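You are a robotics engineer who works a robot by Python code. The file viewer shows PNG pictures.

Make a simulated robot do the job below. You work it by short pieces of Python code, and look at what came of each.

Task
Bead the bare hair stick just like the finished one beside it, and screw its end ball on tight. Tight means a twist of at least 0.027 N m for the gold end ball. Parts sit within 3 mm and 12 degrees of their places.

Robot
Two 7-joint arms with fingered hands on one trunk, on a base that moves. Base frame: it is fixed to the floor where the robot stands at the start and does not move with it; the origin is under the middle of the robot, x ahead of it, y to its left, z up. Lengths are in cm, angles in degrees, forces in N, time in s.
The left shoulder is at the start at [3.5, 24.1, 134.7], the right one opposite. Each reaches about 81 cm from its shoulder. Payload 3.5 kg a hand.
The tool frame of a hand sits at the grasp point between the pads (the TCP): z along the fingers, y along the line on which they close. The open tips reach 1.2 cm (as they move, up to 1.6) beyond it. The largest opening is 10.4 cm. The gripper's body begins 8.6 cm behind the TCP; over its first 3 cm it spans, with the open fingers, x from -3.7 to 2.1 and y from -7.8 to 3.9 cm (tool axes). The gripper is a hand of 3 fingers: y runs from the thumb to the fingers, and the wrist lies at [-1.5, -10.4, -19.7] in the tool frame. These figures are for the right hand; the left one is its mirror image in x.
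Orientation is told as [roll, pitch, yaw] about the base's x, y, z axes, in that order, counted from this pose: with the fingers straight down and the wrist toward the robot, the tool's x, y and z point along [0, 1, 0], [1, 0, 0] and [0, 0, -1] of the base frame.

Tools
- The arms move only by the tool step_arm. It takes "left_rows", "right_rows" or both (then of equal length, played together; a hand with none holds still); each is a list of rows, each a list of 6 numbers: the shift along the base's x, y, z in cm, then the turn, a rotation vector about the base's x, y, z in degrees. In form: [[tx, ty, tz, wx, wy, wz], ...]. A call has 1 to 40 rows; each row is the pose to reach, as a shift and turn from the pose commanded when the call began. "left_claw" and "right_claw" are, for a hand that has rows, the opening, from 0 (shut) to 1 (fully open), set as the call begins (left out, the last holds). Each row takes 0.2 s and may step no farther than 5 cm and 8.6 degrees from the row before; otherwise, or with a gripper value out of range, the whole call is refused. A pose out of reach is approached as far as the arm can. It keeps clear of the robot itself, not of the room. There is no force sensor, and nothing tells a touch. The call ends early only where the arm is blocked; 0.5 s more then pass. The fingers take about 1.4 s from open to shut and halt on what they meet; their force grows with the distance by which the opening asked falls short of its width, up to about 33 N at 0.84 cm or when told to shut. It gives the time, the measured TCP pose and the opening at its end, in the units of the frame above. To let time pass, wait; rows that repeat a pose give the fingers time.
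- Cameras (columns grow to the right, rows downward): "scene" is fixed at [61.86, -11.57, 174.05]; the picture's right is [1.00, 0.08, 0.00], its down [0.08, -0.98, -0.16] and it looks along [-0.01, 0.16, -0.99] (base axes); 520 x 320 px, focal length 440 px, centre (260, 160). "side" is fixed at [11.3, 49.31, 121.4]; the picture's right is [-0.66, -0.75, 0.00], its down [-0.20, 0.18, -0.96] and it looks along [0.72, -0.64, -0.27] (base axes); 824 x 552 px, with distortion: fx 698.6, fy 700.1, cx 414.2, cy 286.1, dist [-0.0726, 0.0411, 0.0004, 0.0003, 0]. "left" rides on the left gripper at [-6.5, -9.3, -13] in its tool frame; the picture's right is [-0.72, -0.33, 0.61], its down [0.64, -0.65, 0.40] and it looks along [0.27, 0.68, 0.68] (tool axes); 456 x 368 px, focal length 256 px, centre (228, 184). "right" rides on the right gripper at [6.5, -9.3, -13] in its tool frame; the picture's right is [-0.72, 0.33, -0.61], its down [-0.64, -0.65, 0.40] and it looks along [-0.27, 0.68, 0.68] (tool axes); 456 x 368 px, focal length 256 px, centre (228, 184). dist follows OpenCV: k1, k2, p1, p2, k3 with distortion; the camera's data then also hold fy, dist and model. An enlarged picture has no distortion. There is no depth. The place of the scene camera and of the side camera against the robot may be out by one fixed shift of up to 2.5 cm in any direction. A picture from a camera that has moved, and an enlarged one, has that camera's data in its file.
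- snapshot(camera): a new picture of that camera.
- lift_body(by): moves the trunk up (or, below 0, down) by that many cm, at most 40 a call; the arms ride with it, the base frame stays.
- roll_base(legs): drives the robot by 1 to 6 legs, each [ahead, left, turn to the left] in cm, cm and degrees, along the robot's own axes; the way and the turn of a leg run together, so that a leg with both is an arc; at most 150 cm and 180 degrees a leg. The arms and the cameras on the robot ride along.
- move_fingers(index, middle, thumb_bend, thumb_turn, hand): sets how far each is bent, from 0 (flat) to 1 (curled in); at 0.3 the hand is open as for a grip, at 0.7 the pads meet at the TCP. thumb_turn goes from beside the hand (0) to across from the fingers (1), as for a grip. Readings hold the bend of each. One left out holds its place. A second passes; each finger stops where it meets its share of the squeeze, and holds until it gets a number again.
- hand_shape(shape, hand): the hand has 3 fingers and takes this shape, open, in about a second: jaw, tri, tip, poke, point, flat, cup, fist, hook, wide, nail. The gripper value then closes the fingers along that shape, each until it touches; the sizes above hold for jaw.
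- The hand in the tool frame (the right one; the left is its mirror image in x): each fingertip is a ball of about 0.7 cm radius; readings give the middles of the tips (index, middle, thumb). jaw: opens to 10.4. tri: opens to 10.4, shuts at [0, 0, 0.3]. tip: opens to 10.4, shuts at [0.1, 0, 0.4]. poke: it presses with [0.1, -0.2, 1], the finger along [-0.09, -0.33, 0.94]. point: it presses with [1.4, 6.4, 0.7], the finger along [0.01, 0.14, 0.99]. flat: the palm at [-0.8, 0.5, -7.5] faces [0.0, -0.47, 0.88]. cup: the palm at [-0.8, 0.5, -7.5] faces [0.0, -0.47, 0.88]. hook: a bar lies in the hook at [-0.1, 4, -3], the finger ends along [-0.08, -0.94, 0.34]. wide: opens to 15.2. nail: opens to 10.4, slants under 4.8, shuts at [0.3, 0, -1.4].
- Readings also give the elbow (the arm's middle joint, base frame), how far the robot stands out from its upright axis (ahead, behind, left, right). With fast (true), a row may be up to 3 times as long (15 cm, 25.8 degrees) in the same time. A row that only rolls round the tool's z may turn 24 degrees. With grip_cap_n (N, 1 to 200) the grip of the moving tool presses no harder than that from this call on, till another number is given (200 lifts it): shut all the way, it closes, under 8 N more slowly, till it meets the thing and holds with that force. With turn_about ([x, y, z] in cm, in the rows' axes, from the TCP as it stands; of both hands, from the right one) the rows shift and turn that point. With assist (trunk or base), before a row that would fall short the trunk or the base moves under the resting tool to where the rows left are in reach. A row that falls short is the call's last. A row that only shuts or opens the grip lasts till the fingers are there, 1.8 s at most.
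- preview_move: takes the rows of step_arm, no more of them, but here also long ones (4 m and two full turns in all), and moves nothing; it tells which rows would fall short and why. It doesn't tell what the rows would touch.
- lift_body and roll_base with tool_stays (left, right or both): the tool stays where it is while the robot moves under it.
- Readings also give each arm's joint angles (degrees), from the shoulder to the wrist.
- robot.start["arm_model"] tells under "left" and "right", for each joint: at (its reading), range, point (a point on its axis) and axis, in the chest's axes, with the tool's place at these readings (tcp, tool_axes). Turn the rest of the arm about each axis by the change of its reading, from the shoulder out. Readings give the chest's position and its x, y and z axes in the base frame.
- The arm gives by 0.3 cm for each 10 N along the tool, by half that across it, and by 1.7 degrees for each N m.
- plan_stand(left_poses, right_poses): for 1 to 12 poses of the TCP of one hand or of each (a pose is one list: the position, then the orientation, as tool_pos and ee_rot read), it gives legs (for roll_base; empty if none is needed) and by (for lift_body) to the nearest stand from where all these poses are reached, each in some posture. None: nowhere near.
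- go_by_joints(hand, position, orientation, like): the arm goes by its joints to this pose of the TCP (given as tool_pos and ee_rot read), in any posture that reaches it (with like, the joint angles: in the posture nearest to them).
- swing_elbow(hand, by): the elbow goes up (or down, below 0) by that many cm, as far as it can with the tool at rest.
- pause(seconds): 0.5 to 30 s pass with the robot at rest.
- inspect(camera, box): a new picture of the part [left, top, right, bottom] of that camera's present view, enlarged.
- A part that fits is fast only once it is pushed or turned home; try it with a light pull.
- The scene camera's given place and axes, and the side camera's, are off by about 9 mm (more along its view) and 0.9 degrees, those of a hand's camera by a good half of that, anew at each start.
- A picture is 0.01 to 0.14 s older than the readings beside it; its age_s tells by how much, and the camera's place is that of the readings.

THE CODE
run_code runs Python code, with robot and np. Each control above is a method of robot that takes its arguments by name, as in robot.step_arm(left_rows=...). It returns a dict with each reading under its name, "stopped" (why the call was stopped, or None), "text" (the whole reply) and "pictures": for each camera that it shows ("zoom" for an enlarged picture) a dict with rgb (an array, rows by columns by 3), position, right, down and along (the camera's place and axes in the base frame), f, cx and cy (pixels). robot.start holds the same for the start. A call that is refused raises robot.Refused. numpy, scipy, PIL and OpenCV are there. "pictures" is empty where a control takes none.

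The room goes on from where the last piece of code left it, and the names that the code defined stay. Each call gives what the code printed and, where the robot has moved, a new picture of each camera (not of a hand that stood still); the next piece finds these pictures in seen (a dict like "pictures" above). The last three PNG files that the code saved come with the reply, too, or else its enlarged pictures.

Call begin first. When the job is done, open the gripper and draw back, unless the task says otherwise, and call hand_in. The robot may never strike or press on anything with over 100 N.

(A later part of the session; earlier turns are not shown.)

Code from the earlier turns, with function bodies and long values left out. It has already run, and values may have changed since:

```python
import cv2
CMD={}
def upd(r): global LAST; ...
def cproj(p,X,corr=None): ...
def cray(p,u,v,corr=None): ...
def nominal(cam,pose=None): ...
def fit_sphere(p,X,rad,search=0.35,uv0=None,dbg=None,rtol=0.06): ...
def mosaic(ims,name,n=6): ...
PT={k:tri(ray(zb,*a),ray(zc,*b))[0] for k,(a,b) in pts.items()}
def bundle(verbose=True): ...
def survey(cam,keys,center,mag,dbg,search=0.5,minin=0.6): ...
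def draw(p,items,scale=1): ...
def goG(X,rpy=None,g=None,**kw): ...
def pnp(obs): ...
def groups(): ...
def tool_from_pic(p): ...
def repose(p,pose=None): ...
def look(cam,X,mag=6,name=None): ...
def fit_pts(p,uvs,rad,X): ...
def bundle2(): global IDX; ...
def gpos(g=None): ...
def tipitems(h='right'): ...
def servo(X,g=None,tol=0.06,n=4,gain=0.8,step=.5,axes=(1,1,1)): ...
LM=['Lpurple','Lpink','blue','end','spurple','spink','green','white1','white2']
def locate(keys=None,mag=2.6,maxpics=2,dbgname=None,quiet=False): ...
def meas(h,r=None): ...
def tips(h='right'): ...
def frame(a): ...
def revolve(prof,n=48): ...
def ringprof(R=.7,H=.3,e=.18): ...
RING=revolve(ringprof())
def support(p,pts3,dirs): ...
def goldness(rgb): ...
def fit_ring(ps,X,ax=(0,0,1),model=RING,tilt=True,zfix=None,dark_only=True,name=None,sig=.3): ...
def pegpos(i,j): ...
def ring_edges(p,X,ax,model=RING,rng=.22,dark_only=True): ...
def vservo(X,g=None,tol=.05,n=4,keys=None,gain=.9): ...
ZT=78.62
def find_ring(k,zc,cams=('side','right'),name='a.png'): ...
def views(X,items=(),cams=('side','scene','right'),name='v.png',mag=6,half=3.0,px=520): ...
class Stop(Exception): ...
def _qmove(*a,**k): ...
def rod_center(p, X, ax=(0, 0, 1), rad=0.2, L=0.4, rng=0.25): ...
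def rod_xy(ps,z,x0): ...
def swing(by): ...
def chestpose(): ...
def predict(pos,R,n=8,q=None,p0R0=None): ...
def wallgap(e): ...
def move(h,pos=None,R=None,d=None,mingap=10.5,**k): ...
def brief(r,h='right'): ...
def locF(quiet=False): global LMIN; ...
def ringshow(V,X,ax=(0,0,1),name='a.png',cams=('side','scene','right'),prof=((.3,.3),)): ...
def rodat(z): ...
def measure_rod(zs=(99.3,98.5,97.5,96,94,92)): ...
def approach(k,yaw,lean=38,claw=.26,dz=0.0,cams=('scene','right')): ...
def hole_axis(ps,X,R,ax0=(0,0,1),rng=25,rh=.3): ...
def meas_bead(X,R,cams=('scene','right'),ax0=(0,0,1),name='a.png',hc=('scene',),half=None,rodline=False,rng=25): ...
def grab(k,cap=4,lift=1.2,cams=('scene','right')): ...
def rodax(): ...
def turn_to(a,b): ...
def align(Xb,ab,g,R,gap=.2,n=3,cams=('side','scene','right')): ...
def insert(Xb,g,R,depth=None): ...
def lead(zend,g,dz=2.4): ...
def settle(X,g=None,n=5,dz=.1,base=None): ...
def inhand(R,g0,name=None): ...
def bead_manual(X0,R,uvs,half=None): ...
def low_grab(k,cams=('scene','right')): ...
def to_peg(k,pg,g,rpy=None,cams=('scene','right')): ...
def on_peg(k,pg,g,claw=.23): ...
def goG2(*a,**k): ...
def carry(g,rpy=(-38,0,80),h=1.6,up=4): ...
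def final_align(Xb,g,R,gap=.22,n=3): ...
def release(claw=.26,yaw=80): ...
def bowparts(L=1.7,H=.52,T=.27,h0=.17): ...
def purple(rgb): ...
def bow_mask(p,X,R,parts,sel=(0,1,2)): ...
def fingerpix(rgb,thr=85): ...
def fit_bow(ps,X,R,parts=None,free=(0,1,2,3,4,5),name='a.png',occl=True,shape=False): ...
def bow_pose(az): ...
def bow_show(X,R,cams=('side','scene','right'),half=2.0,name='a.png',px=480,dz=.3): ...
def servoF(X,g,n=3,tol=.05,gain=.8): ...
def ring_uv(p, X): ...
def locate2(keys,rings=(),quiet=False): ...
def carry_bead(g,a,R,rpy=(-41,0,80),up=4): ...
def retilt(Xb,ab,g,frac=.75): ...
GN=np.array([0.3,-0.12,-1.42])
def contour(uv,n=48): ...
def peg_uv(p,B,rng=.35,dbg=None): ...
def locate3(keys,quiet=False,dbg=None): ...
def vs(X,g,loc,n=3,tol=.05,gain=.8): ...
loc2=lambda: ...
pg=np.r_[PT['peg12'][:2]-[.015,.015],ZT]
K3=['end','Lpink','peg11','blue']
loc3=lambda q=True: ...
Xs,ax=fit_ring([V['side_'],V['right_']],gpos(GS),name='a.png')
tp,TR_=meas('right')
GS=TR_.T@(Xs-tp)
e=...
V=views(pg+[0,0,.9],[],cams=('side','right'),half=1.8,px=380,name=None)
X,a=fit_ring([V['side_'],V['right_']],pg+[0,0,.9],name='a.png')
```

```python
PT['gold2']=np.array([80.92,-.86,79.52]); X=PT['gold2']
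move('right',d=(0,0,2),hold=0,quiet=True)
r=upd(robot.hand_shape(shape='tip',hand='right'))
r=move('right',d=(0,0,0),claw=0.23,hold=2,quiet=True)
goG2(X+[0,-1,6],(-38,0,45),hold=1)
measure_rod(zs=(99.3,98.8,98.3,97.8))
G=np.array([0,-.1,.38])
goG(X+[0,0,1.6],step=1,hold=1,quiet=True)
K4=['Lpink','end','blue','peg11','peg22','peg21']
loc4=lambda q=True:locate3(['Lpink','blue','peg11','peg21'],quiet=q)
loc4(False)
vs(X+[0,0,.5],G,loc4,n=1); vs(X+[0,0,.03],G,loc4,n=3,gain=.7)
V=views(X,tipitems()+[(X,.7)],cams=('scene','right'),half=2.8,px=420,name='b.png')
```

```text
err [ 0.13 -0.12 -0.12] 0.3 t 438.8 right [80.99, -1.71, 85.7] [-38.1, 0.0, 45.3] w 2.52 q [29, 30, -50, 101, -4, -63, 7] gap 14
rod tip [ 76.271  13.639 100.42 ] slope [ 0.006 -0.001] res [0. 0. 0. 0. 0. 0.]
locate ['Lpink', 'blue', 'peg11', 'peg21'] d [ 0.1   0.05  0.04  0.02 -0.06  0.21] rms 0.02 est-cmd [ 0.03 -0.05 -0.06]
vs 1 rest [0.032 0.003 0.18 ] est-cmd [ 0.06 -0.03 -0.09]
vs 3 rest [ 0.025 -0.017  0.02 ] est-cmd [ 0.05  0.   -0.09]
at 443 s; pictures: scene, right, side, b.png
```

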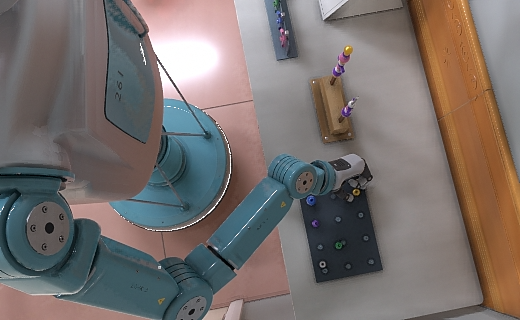

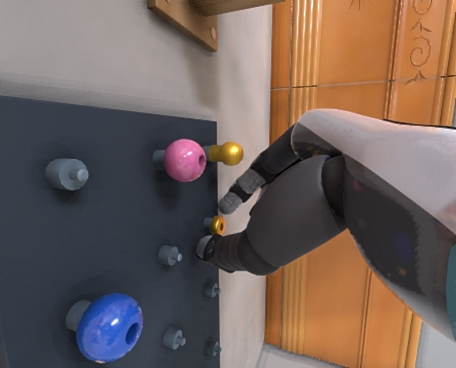

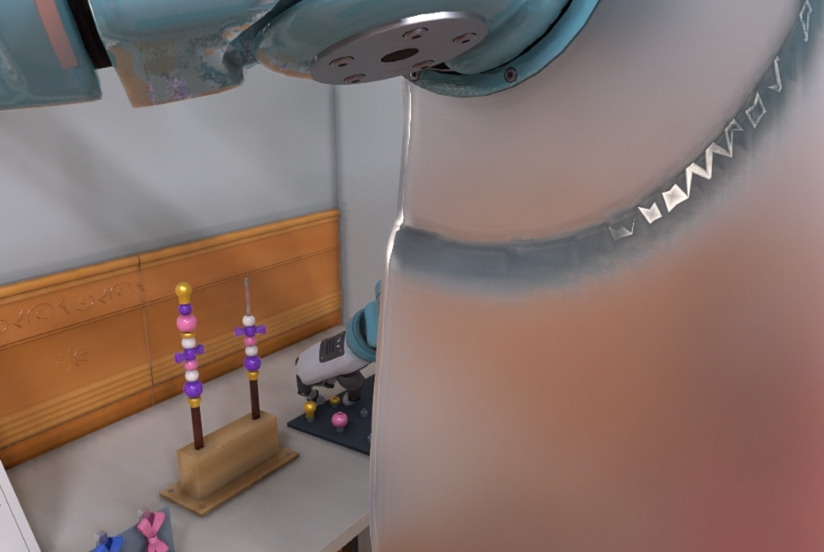

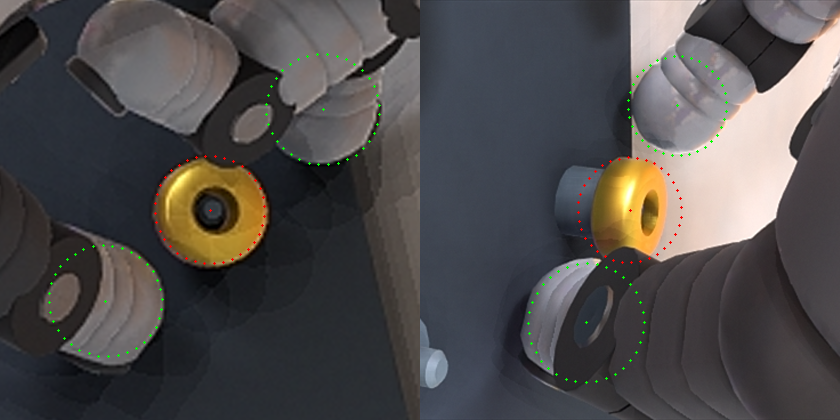

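```python
r=move('right',d=(0,0,0),claw=0,cap=4,hold=2)
r=move('right',d=(0,0,1.1),step=.4,hold=1,quiet=True); loc4()
V=views(gpos(),[],cams=('side','scene','right'),half=2.0,px=380,name=None)
Xs,ax=fit_ring([V['scene_'],V['right_'],V['side_']],gpos(),name='b.png',sig=.1)
tp,TR_=meas('right'); GS=TR_.T@(Xs-tp); AS=TR_.T@ax; print('in hand',GS,AS)
assert np.linalg.norm(GS-G)<.3
carry(GS,(-38,0,80),h=1.1); locF()
def ringshow(V,X,ax=(0,0,1),name='a.png',cams=('side','scene','right')):
    ims=[]
    for c in cams:
        p=V[c+'_']; im=p['rgb'].copy()
        for u,v in cproj(p,X+revolve([(.3,.3)],24)@frame(ax).T): cv2.circle(im,(int(u),int(v)),1,(0,255,255),-1)
        cv2.polylines(im,[cv2.convexHull((cproj(p,X+RING@frame(ax).T)*16-8).astype('i4'))],True,(0,255,0),1,cv2.LINE_AA,4)
        for z in np.arange(X[2]-2,X[2]+2,.15):
            u,v=cproj(p,rodat(z)); cv2.circle(im,(int(u),int(v)),1,(255,0,0),-1)
        ims.append(im)
    mosaic(ims,name,3)
servoF(rodat(PT['tip'][2]+.58),GS,n=2)
V=views(gpos(GS)-[0,0,.3],[],half=1.6,px=440,name=None); ringshow(V,gpos(GS))
```

```text
err [ 0.07 -0.03 -0.08] 0.3 t 444.4 right [80.87, -0.68, 79.88] [-37.9, 0.0, 45.3] w 1.11 q [26, 26, -51, 90, -11, -54, 11] gap 17
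ring [80.967 -0.869 80.517] axis [ 0.024 -0.05   0.998] n [37, 4, 16] med 0.007
in hand [ 0.074 -0.051  0.49 ] [-0.655 -0.018 -0.755]
err [ 0.08 -0.11  0.01] 0.2 t 450.6 right [76.12, 13.62, 101.96] [-38.0, 0.2, 79.9] w 1.04 q [47, 24, -53, 118, 25, -76, -19] gap 17
locate ['Fball', 'Fpink', 'Fw2', 'Fw1'] d [-0.02 -0.08 -0.08  0.    0.06  0.01] rms 0.002 est-cmd [ 0.06 -0.19 -0.07]
servoF 1 [ 0.043  0.018 -0.049]
at 451 s; pictures: scene, right, side, b.png, a.png
```

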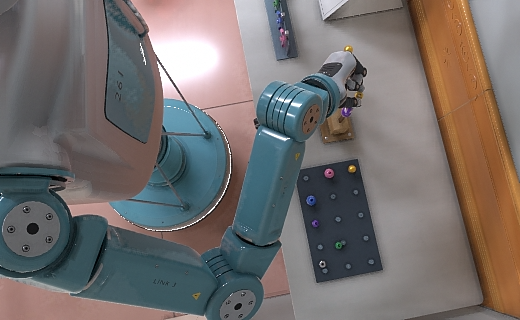

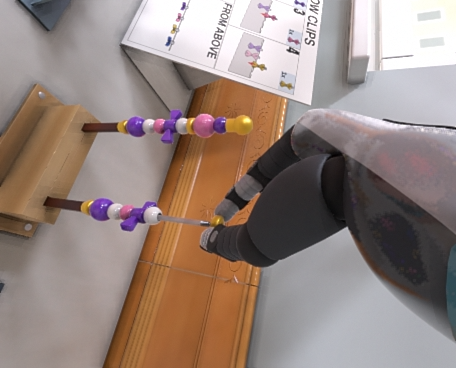

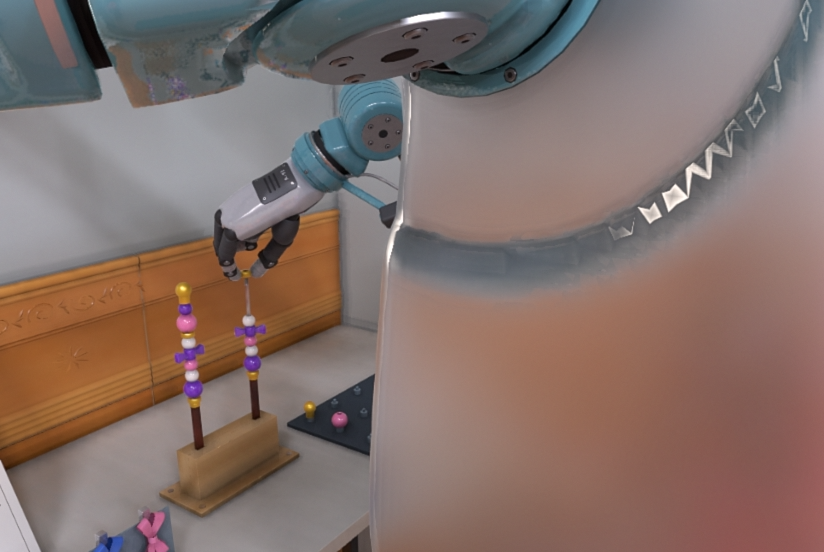

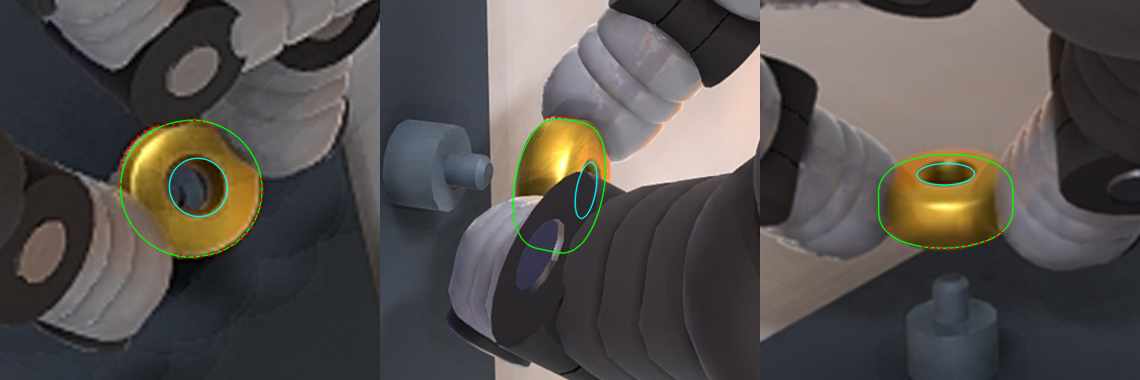

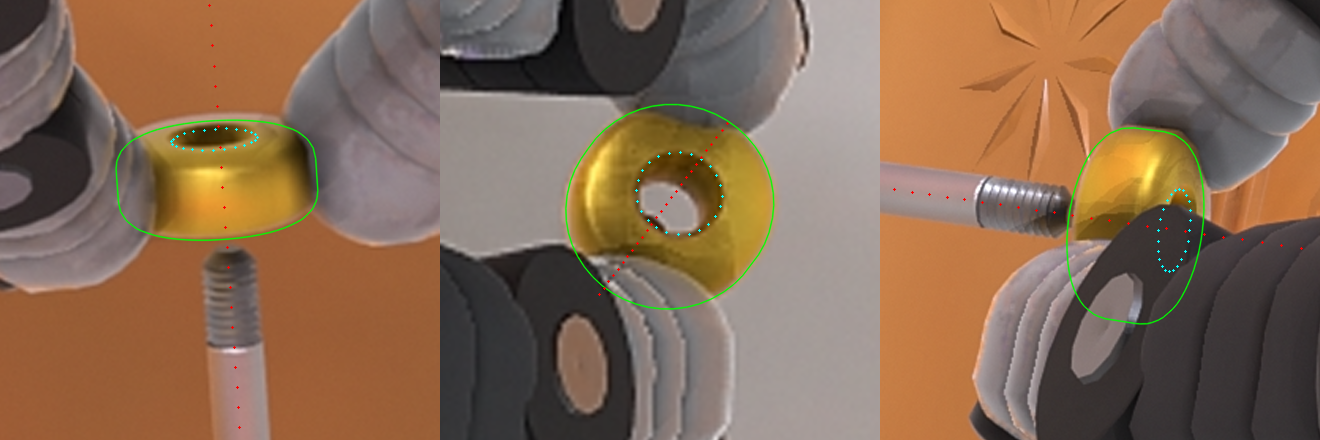

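```python
import inspect as _i
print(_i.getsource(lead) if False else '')
_qmove(np.array([-.03,-.03,-1.2]),step=.3,hold=1); locF()
print(gpos(GS), rodat(gpos(GS)[2]))
V=views(gpos(GS),[],half=1.8,px=420,name=None); ringshow(V,gpos(GS))
```

```text
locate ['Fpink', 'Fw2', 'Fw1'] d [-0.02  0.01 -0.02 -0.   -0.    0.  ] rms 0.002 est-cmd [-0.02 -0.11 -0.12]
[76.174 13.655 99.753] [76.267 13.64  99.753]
at 453 s; pictures: scene, right, side, a.png
```

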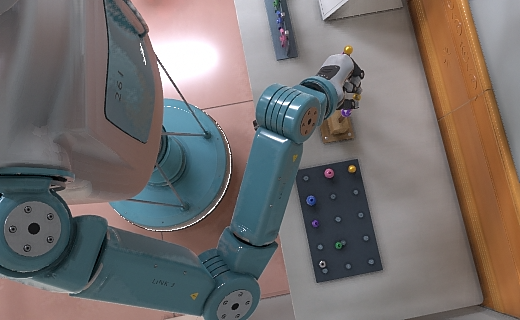

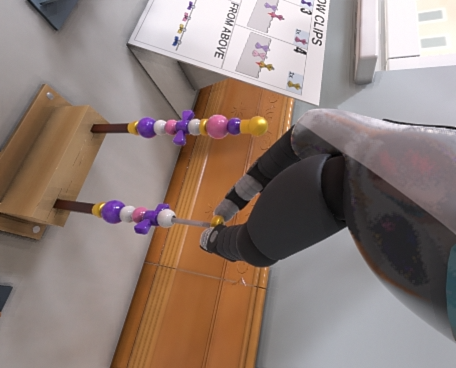

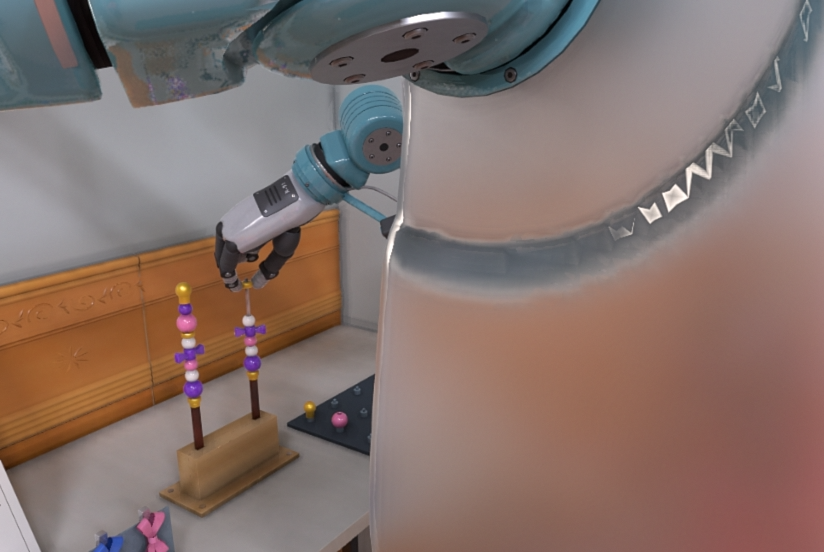

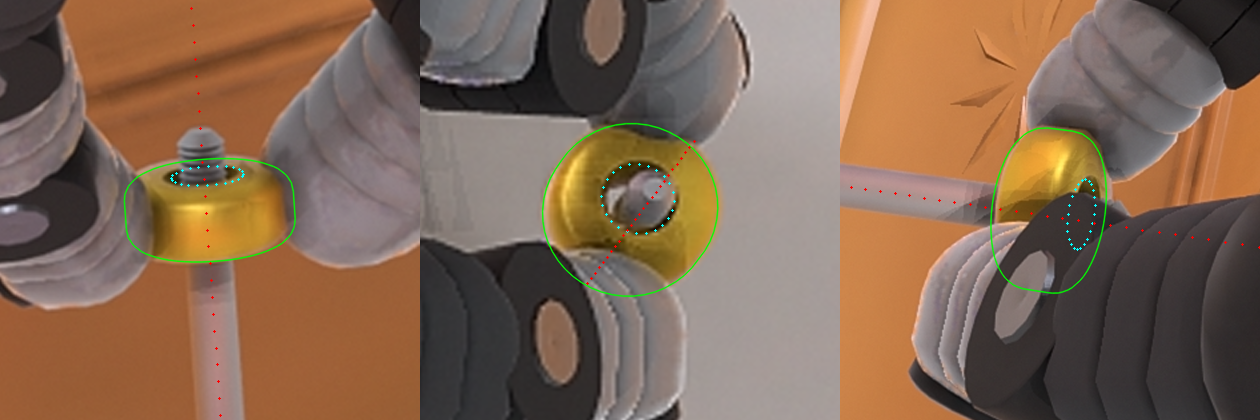

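```python
lead(96.9,GS)
V=views(gpos(GS),[],half=2.5,px=420,name='a.png')
```

```text
z 97.29 [-0.06 -0.06]; z 96.96 [-0.05 -0.05];
at 455 s; pictures: scene, right, side, a.png
```

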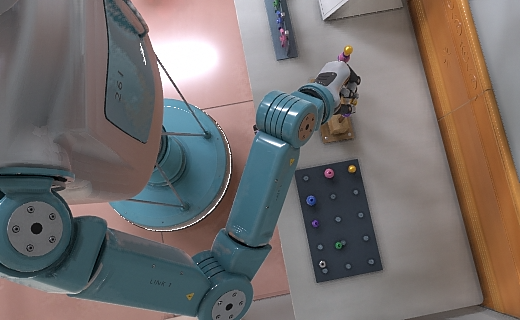

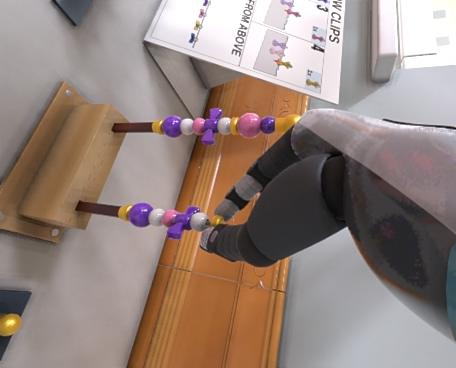

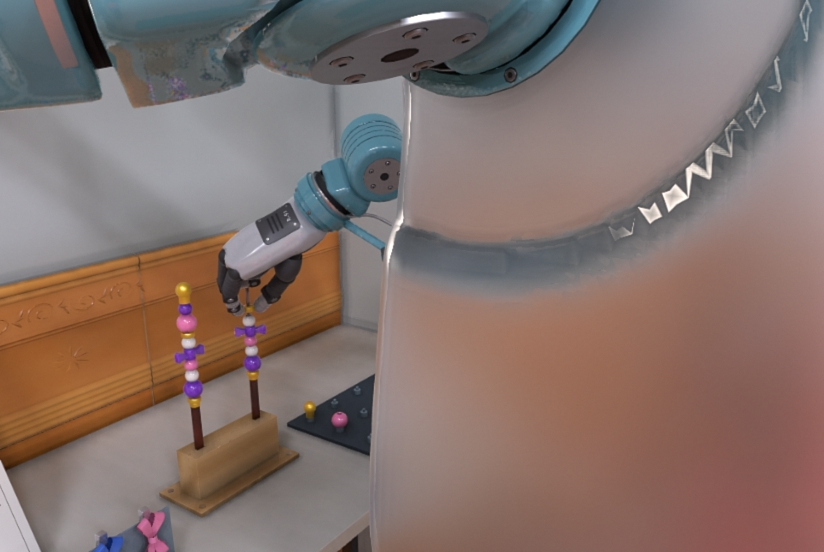

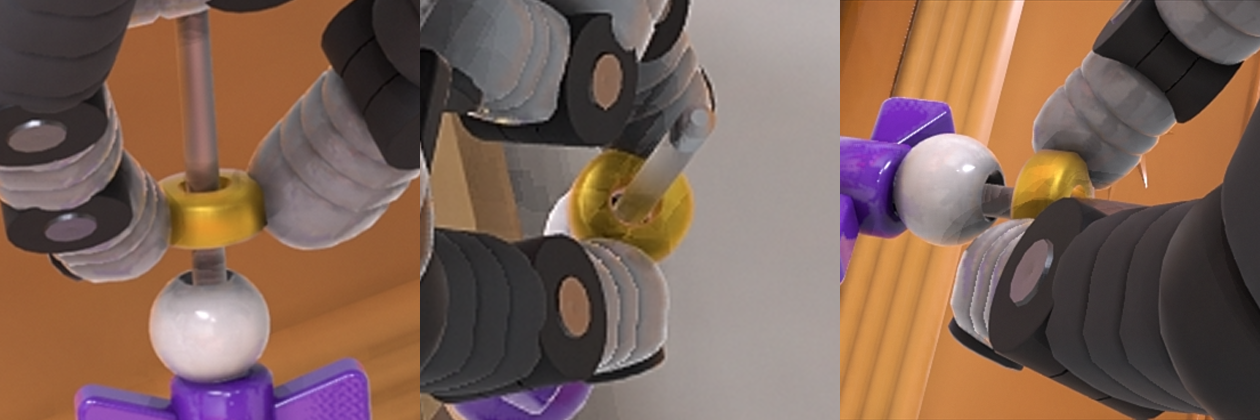

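```python
_qmove(np.array([0,0,-.2]),step=.2,hold=1)
release(claw=.25,yaw=80)
measure_rod(zs=(99.3,98.5,97.6))
V=views(rodat(96.0),[],half=4,px=420,name='a.png')
```

```text
predicted gap 9.3 err 0.00 q [ 37.  41. -48. 133.  27. -71. -17.]
swing -2.5 None elb [51.75, -17.97, 102.55] q [35.2, 19.5, -47.7, 124.1, 16.7, -80.1, -23.6] pos-cmd [ 0.15  0.01 -0.21]
err [-0.12 -0.01 -0.15] 0.2 t 461.5 right [71.67, 5.13, 100.26] [-37.9, 0.0, 80.2] w 2.58 q [29, 35, -39, 134, 27, -75, -25] gap 12
rod tip [ 76.261  13.638 100.42 ] slope [ 0.005 -0.001] res [0.   0.01 0.   0.   0.  ]
at 462 s; pictures: scene, right, side, a.png
```

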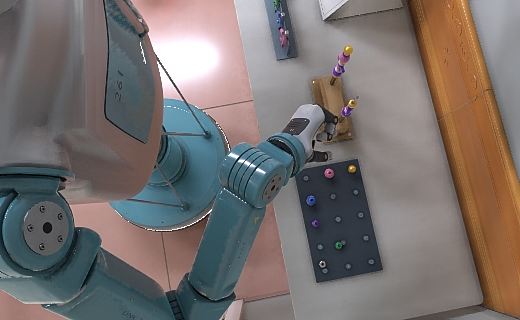

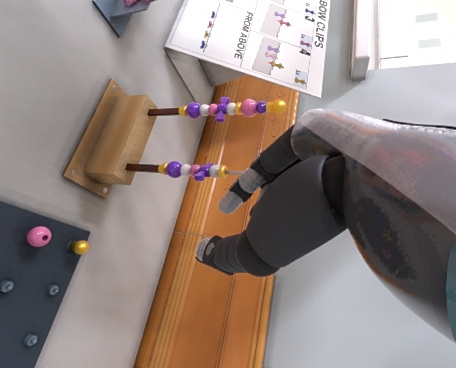

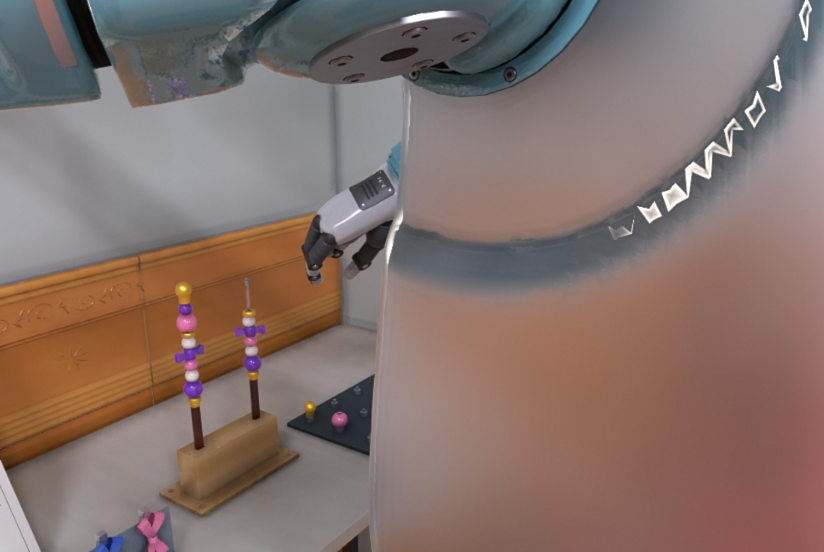

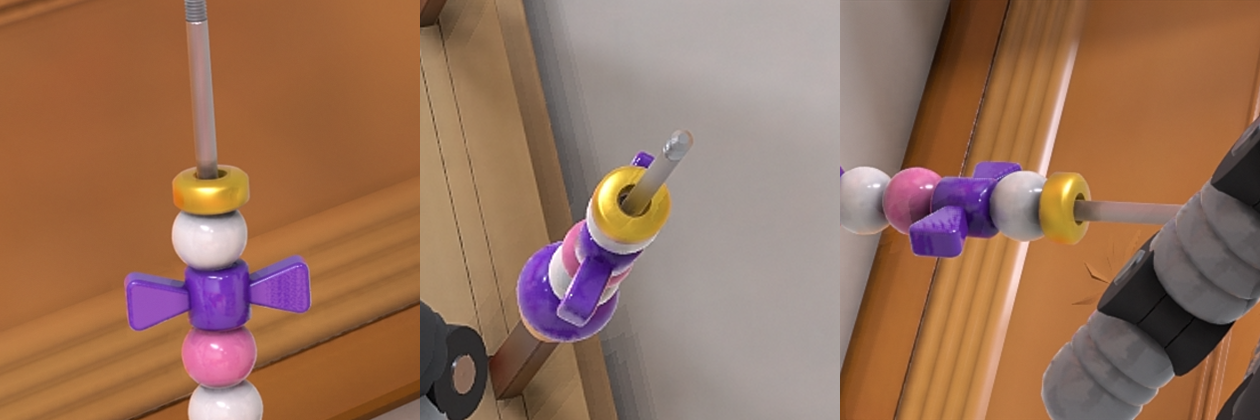

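```python
import inspect as _i
approach('Lpink',70,claw=.31)
```

```text
err [-0.15  0.08 -0.27] 0.2 t 463.7 right [74.51, 2.98, 85.14] [-37.9, 0.1, 70.2] w 3.09 q [15, 31, -40, 111, 7, -51, -23] gap 15
vservo 1 rest [ 0.063 -0.093  0.236] est-cmd [-0.01 -0.09 -0.1 ]
vservo 3 rest [-0.011  0.042 -0.043] est-cmd [ 0.03 -0.04 -0.14]
at 468 s; pictures: scene, right, side, b.png
```

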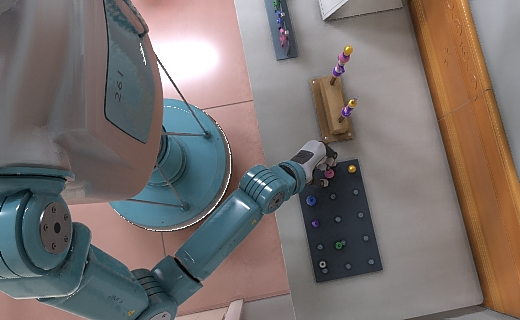

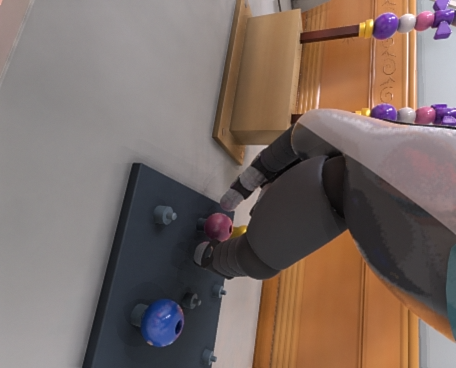

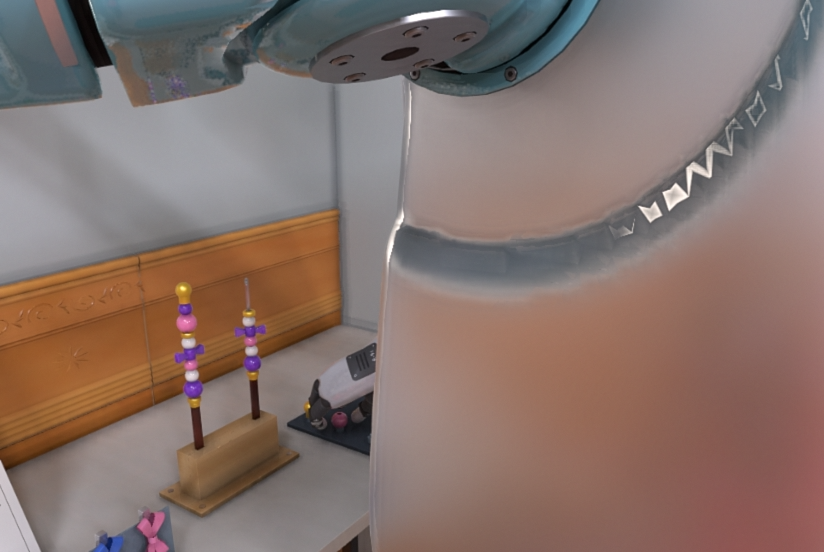

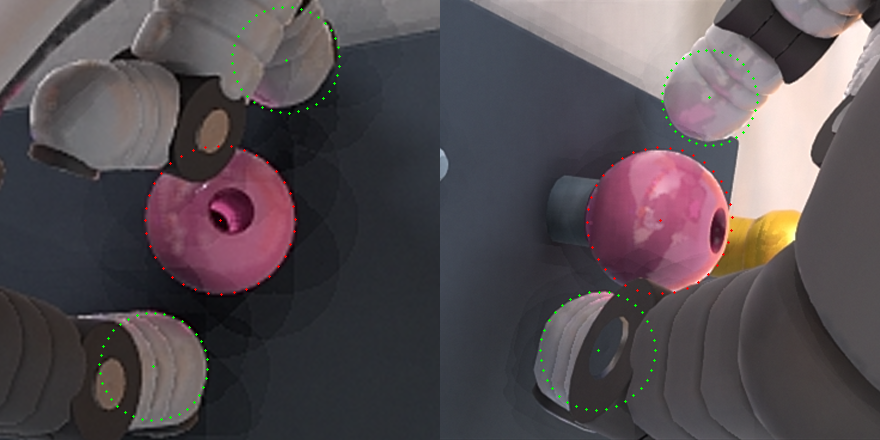

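```python
Xb,ab,g=grab('Lpink')
print(Xb,ab,g,LM)
```

```text
err [ 0.05  0.   -0.09] 0.3 t 470.0 right [74.67, 2.98, 80.42] [-37.8, 0.1, 70.2] w 1.28 q [13, 28, -41, 102, 4, -42, -23] gap 16
locate ['blue'] d [ 0.03 -0.02  0.05 -0.01  0.    0.  ] rms 0.0 est-cmd [-0.05 -0.05 -0.12]
bead [74.882  2.746 81.263] miss [0.002 0.002] [('scene', np.float64(0.72), np.float64(0.99)), ('right', np.float64(0.61), np.float64(0.98))] axis [-0.033 -0.056  0.998] in hand [-0.075 -0.067  0.469] w 1.27
[74.882  2.746 81.263] [-0.033 -0.056  0.998] [-0.075 -0.067  0.469] ['blue', 'end', 'green', 'spurple']
at 471 s; pictures: scene, right, side, a.png
```

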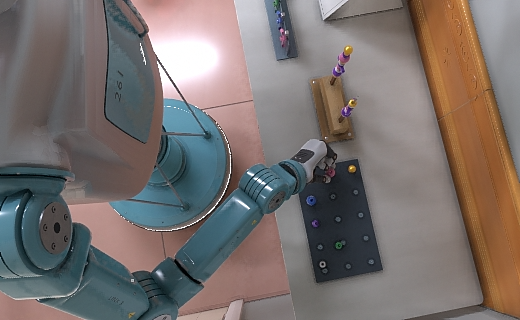

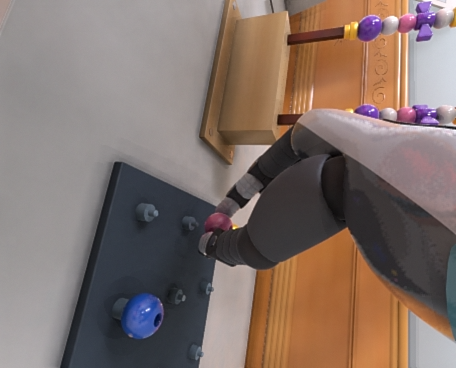

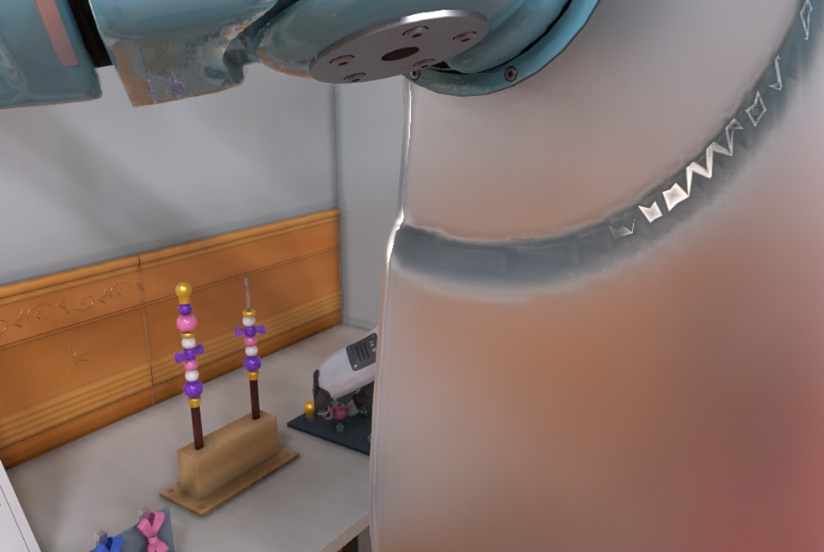

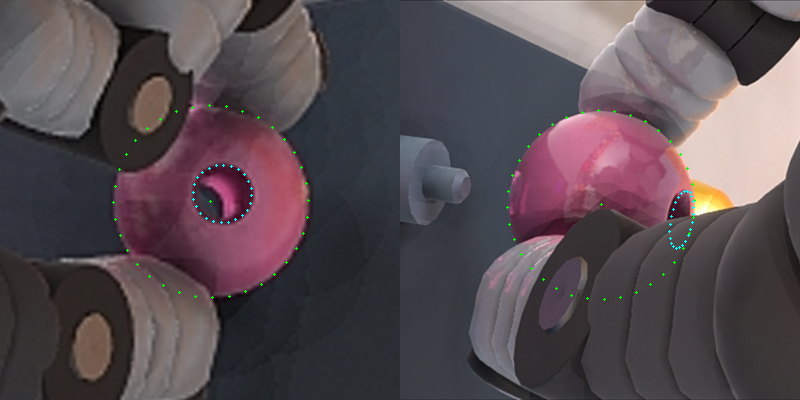

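```python
import dis,io
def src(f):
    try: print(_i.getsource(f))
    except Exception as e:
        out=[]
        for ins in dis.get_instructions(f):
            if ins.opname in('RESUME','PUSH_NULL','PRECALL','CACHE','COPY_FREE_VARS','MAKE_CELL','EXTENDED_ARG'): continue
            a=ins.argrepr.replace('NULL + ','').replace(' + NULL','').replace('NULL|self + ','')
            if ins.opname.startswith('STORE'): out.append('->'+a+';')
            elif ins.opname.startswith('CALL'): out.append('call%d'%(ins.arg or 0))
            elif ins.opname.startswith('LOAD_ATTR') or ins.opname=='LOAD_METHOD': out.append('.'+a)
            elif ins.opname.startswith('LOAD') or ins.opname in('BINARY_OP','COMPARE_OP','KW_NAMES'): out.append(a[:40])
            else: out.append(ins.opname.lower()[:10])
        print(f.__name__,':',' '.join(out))
for f in [carry_bead,carry,retilt,final_align,insert,release]: src(f)
```

```text
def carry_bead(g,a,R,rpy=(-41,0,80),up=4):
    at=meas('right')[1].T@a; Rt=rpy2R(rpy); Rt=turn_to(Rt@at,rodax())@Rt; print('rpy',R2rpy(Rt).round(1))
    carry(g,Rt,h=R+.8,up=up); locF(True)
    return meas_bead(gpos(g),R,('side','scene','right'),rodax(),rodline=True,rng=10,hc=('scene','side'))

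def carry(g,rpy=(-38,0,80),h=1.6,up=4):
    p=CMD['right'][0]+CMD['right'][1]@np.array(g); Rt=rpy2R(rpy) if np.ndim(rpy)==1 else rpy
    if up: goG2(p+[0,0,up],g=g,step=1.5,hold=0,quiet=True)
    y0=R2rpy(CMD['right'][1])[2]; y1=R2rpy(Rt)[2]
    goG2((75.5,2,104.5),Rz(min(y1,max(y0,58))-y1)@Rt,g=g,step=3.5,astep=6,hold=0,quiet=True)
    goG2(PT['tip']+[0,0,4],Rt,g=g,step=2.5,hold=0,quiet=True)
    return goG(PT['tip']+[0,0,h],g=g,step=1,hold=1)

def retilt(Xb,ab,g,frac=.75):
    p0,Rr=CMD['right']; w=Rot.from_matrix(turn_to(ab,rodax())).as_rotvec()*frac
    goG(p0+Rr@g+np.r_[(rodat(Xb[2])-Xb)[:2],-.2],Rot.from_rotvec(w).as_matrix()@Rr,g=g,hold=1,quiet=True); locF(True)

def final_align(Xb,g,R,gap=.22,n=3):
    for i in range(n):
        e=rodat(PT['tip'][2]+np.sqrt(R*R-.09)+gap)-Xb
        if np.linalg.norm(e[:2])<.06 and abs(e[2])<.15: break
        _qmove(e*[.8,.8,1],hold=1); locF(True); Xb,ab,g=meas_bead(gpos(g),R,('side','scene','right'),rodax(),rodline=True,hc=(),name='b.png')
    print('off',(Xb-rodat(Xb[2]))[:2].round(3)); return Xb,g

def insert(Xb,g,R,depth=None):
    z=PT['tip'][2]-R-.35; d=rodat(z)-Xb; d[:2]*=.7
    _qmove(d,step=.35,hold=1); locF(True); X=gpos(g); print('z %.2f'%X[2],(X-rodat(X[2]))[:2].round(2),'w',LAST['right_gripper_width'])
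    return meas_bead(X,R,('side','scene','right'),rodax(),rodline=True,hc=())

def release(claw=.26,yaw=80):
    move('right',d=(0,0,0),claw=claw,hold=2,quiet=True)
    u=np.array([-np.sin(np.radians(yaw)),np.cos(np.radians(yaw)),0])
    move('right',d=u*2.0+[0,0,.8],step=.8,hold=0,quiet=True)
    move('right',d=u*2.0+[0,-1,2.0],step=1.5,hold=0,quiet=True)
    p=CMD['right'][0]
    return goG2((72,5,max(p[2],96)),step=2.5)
at 471 s; pictures: none, as the robot has not moved
```

```python
Xb,ab,g=carry_bead(g,ab,1.0,rpy=(-41,0,80),up=4)
print(Xb-rodat(Xb[2]))
```

```text
rpy [-36.8   3.7  80.2]
err [ 0.18 -0.03 -0.23] 0.2 t 476.0 right [76.12, 13.75, 102.32] [-36.8, 3.6, 80.2] w 1.27 q [44, 17, -45, 116, 24, -84, -27] gap 20
bead [ 76.429  13.517 101.983] miss [0.006 0.015 0.011] [('side', np.float64(0.54), np.float64(1.0)), ('scene', np.float64(0.65), np.float64(0.96)), ('right', np.float64(0.56), np.float64(1.0))] axis [ 0.047 -0.08   0.996] in hand [-0.098 -0.072  0.488] w 1.27
[ 0.16  -0.119  0.   ]
at 476 s; pictures: scene, right, side, a.png
```

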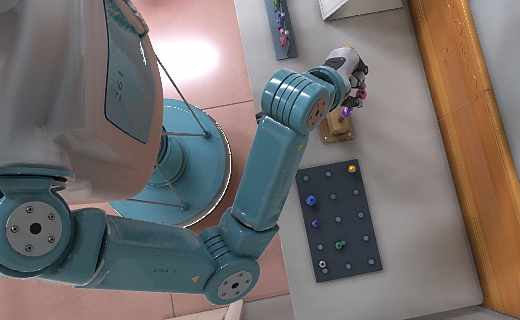

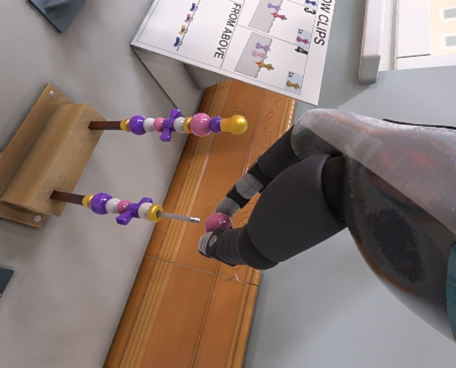

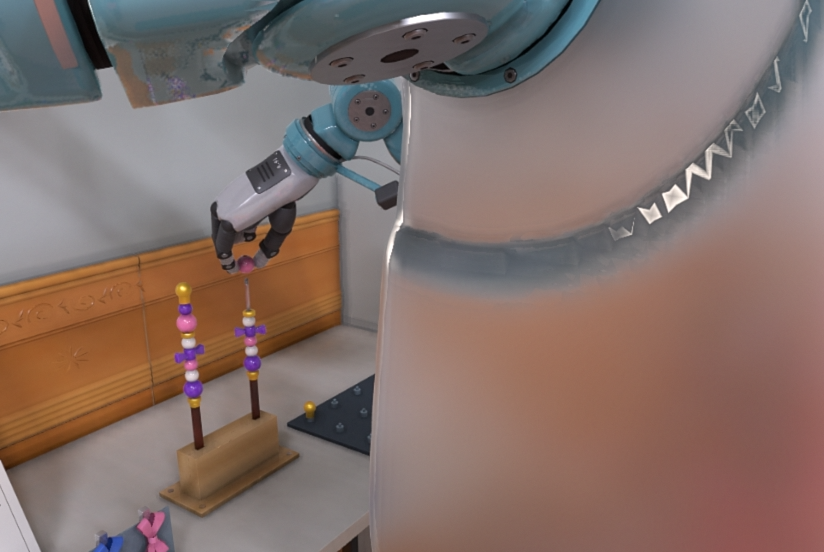

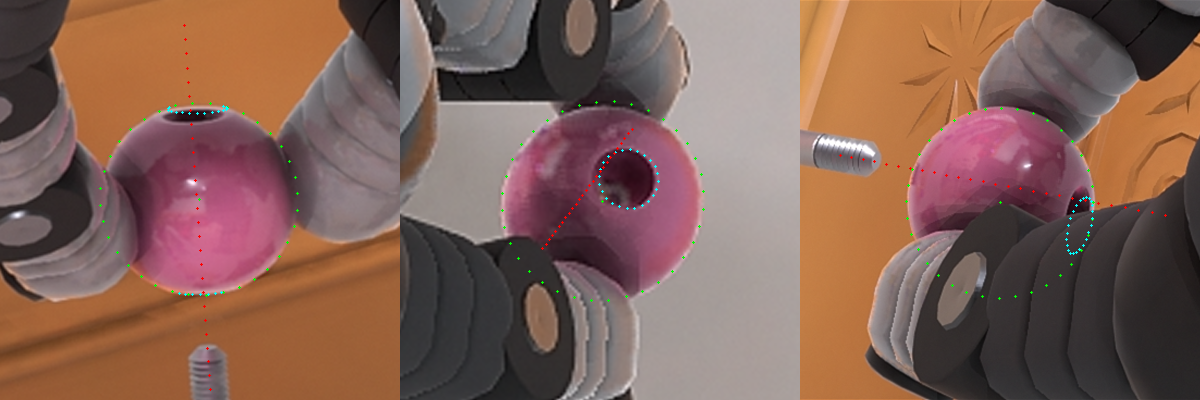

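```python
retilt(Xb,ab,g,frac=.6)
Xb,ab,g=meas_bead(gpos(g),1.0,('side','scene','right'),rodax(),rodline=True,rng=10,hc=('scene',))
Xb,g=final_align(Xb,g,1.0)
```

```text
bead [ 76.169  13.64  101.835] miss [0.008 0.013 0.008] [('side', np.float64(0.53), np.float64(1.0)), ('scene', np.float64(0.64), np.float64(0.96)), ('right', np.float64(0.53), np.float64(1.0))] axis [-0.017 -0.013  1.   ] in hand [-0.116 -0.048  0.512] w 1.27
bead [ 76.278  13.624 101.524] miss [0.007 0.011 0.012] [('side', np.float64(0.5), np.float64(1.0)), ('scene', np.float64(0.71), np.float64(0.95)), ('right', np.float64(0.56), np.float64(1.01))] axis [ 0.005 -0.001  1.   ] in hand [-0.107 -0.055  0.509] w 1.27
off [ 0.011 -0.013]
at 477 s; pictures: scene, right, side, a.png, b.png
```

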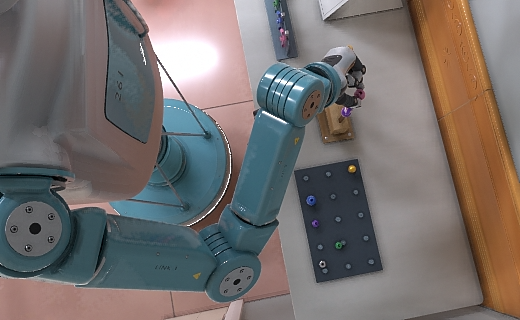

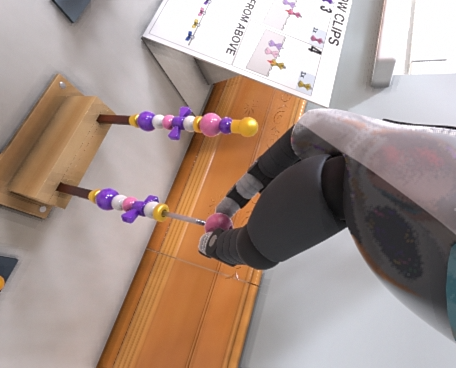

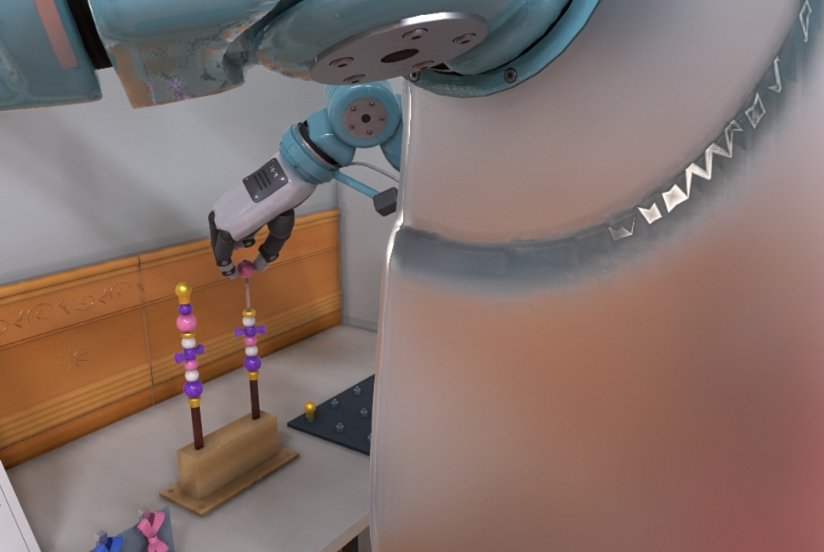

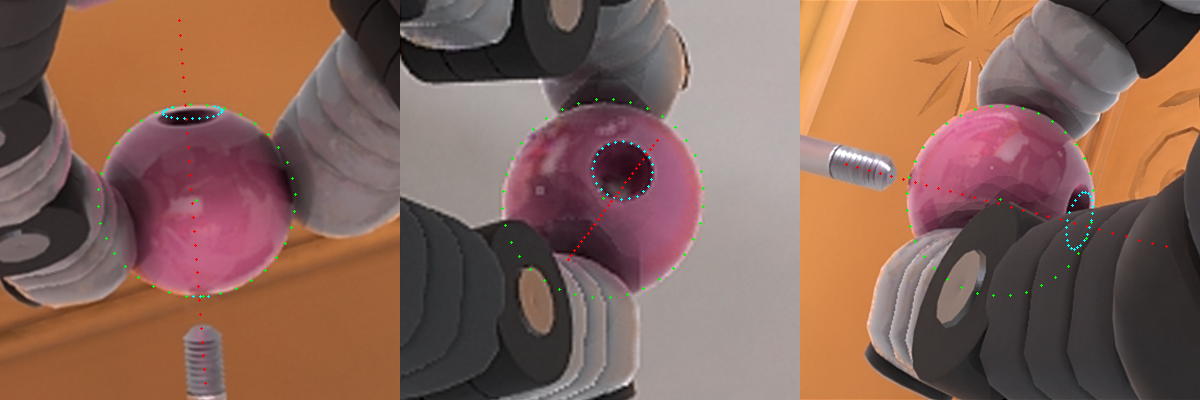

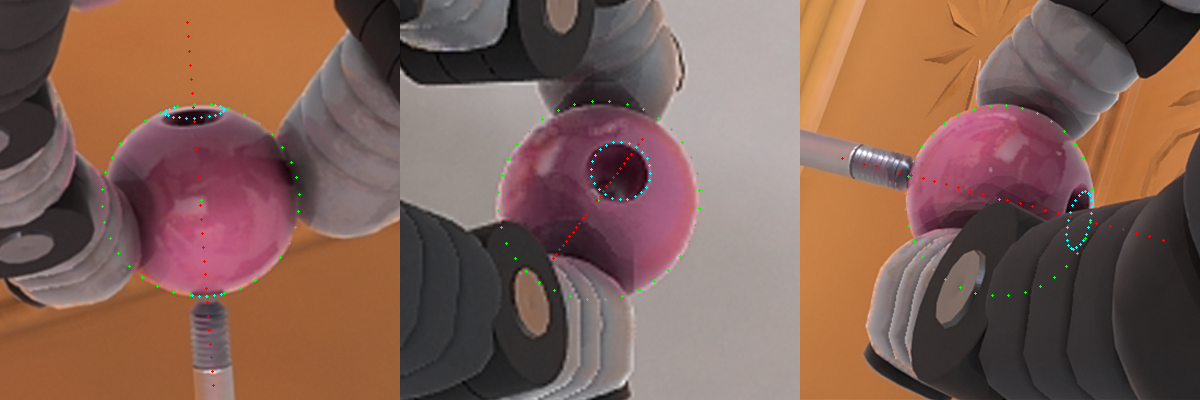

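```python
Xb,ab,g=insert(Xb,g,1.0)
```

```text
z 99.14 [ 0.03 -0.04] w 1.26
bead [76.226 13.584 99.151] miss [0.014 0.017 0.016] [('side', np.float64(0.6), np.float64(1.0)), ('scene', np.float64(0.6), np.float64(0.98)), ('right', np.float64(0.5), np.float64(1.01))] axis [ 0.005 -0.001  1.   ] in hand [-0.073 -0.082  0.47 ] w 1.26
at 479 s; pictures: scene, right, side, a.png
```

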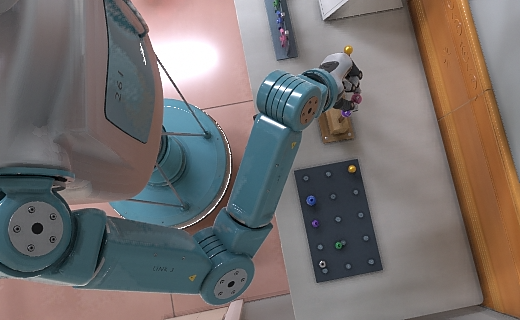

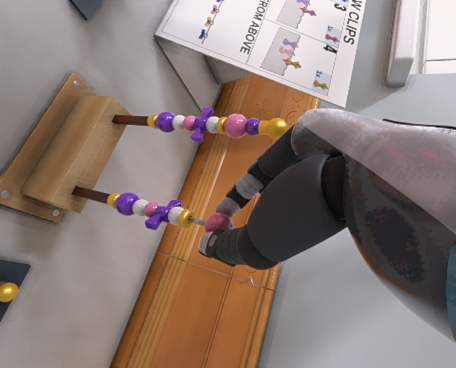

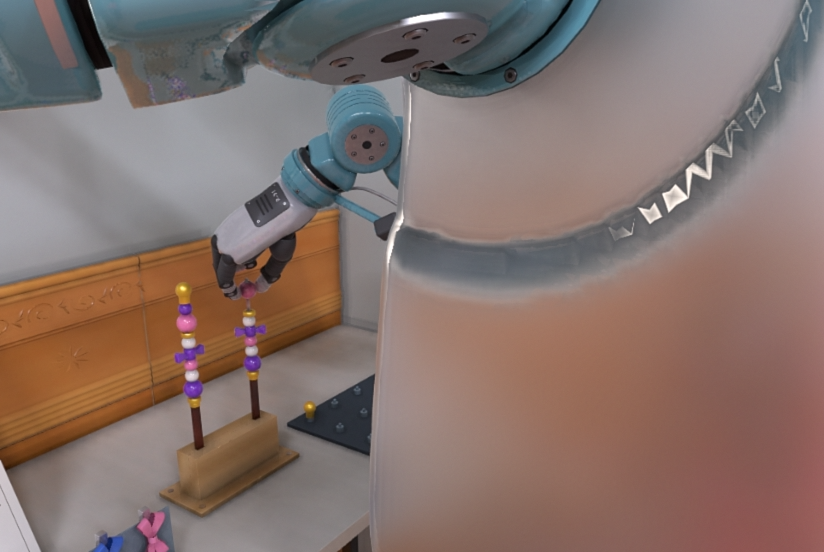

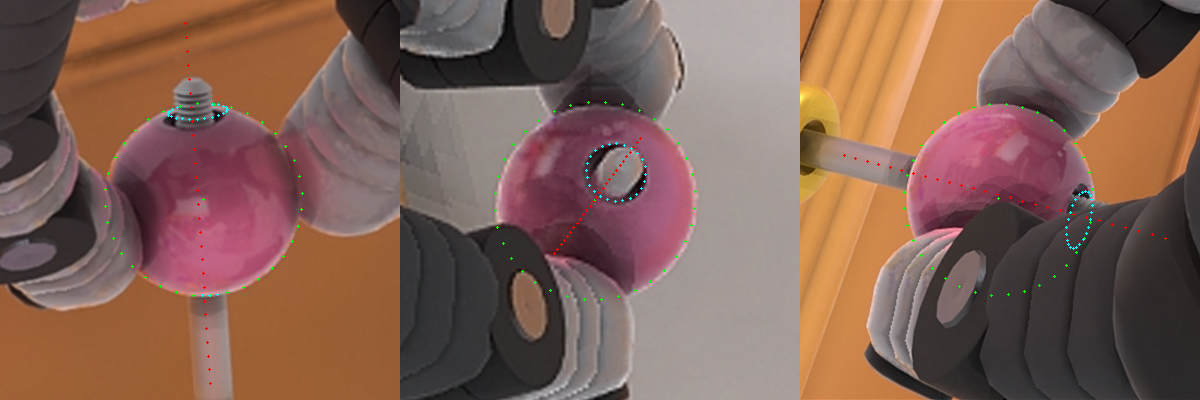

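```python
lead(97.95,g)
release(claw=.32,yaw=80)
src(measure_rod); src(rod_xy); src(rod_center)
V=views(rodat(97.5),[],half=4,px=420,name='a.png')
```

```text
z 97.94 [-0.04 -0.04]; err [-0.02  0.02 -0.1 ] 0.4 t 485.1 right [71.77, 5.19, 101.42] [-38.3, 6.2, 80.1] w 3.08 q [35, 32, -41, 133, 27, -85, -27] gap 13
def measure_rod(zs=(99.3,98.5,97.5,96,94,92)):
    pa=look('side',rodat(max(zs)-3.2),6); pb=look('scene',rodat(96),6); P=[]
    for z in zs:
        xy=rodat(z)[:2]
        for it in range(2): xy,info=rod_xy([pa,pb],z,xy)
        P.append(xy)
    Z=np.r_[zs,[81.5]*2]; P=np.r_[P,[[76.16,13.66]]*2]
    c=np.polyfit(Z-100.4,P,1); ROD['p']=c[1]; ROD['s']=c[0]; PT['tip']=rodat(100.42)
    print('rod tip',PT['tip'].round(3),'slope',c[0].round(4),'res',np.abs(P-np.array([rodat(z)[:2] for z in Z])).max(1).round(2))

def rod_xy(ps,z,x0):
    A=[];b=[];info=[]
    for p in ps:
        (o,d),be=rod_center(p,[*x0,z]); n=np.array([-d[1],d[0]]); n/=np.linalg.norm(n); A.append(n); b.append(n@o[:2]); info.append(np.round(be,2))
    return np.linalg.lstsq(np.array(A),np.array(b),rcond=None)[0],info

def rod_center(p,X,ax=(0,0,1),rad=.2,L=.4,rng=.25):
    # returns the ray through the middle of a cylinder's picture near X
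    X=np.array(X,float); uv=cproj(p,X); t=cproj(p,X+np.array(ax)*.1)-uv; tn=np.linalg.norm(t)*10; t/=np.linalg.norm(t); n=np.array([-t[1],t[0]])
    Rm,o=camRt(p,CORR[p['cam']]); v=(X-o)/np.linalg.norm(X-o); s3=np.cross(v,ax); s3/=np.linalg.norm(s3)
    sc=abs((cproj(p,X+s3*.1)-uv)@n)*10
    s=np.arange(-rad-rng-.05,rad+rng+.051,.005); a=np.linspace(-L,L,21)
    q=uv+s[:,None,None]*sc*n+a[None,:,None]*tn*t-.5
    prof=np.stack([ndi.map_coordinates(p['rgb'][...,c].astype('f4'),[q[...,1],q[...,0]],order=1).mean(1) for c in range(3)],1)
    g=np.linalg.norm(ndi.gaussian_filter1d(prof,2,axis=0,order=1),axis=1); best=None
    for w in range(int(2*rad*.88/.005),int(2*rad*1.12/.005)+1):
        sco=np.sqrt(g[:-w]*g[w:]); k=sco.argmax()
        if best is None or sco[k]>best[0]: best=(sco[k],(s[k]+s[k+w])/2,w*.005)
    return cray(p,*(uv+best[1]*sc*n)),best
at 485 s; pictures: scene, right, side, a.png
```

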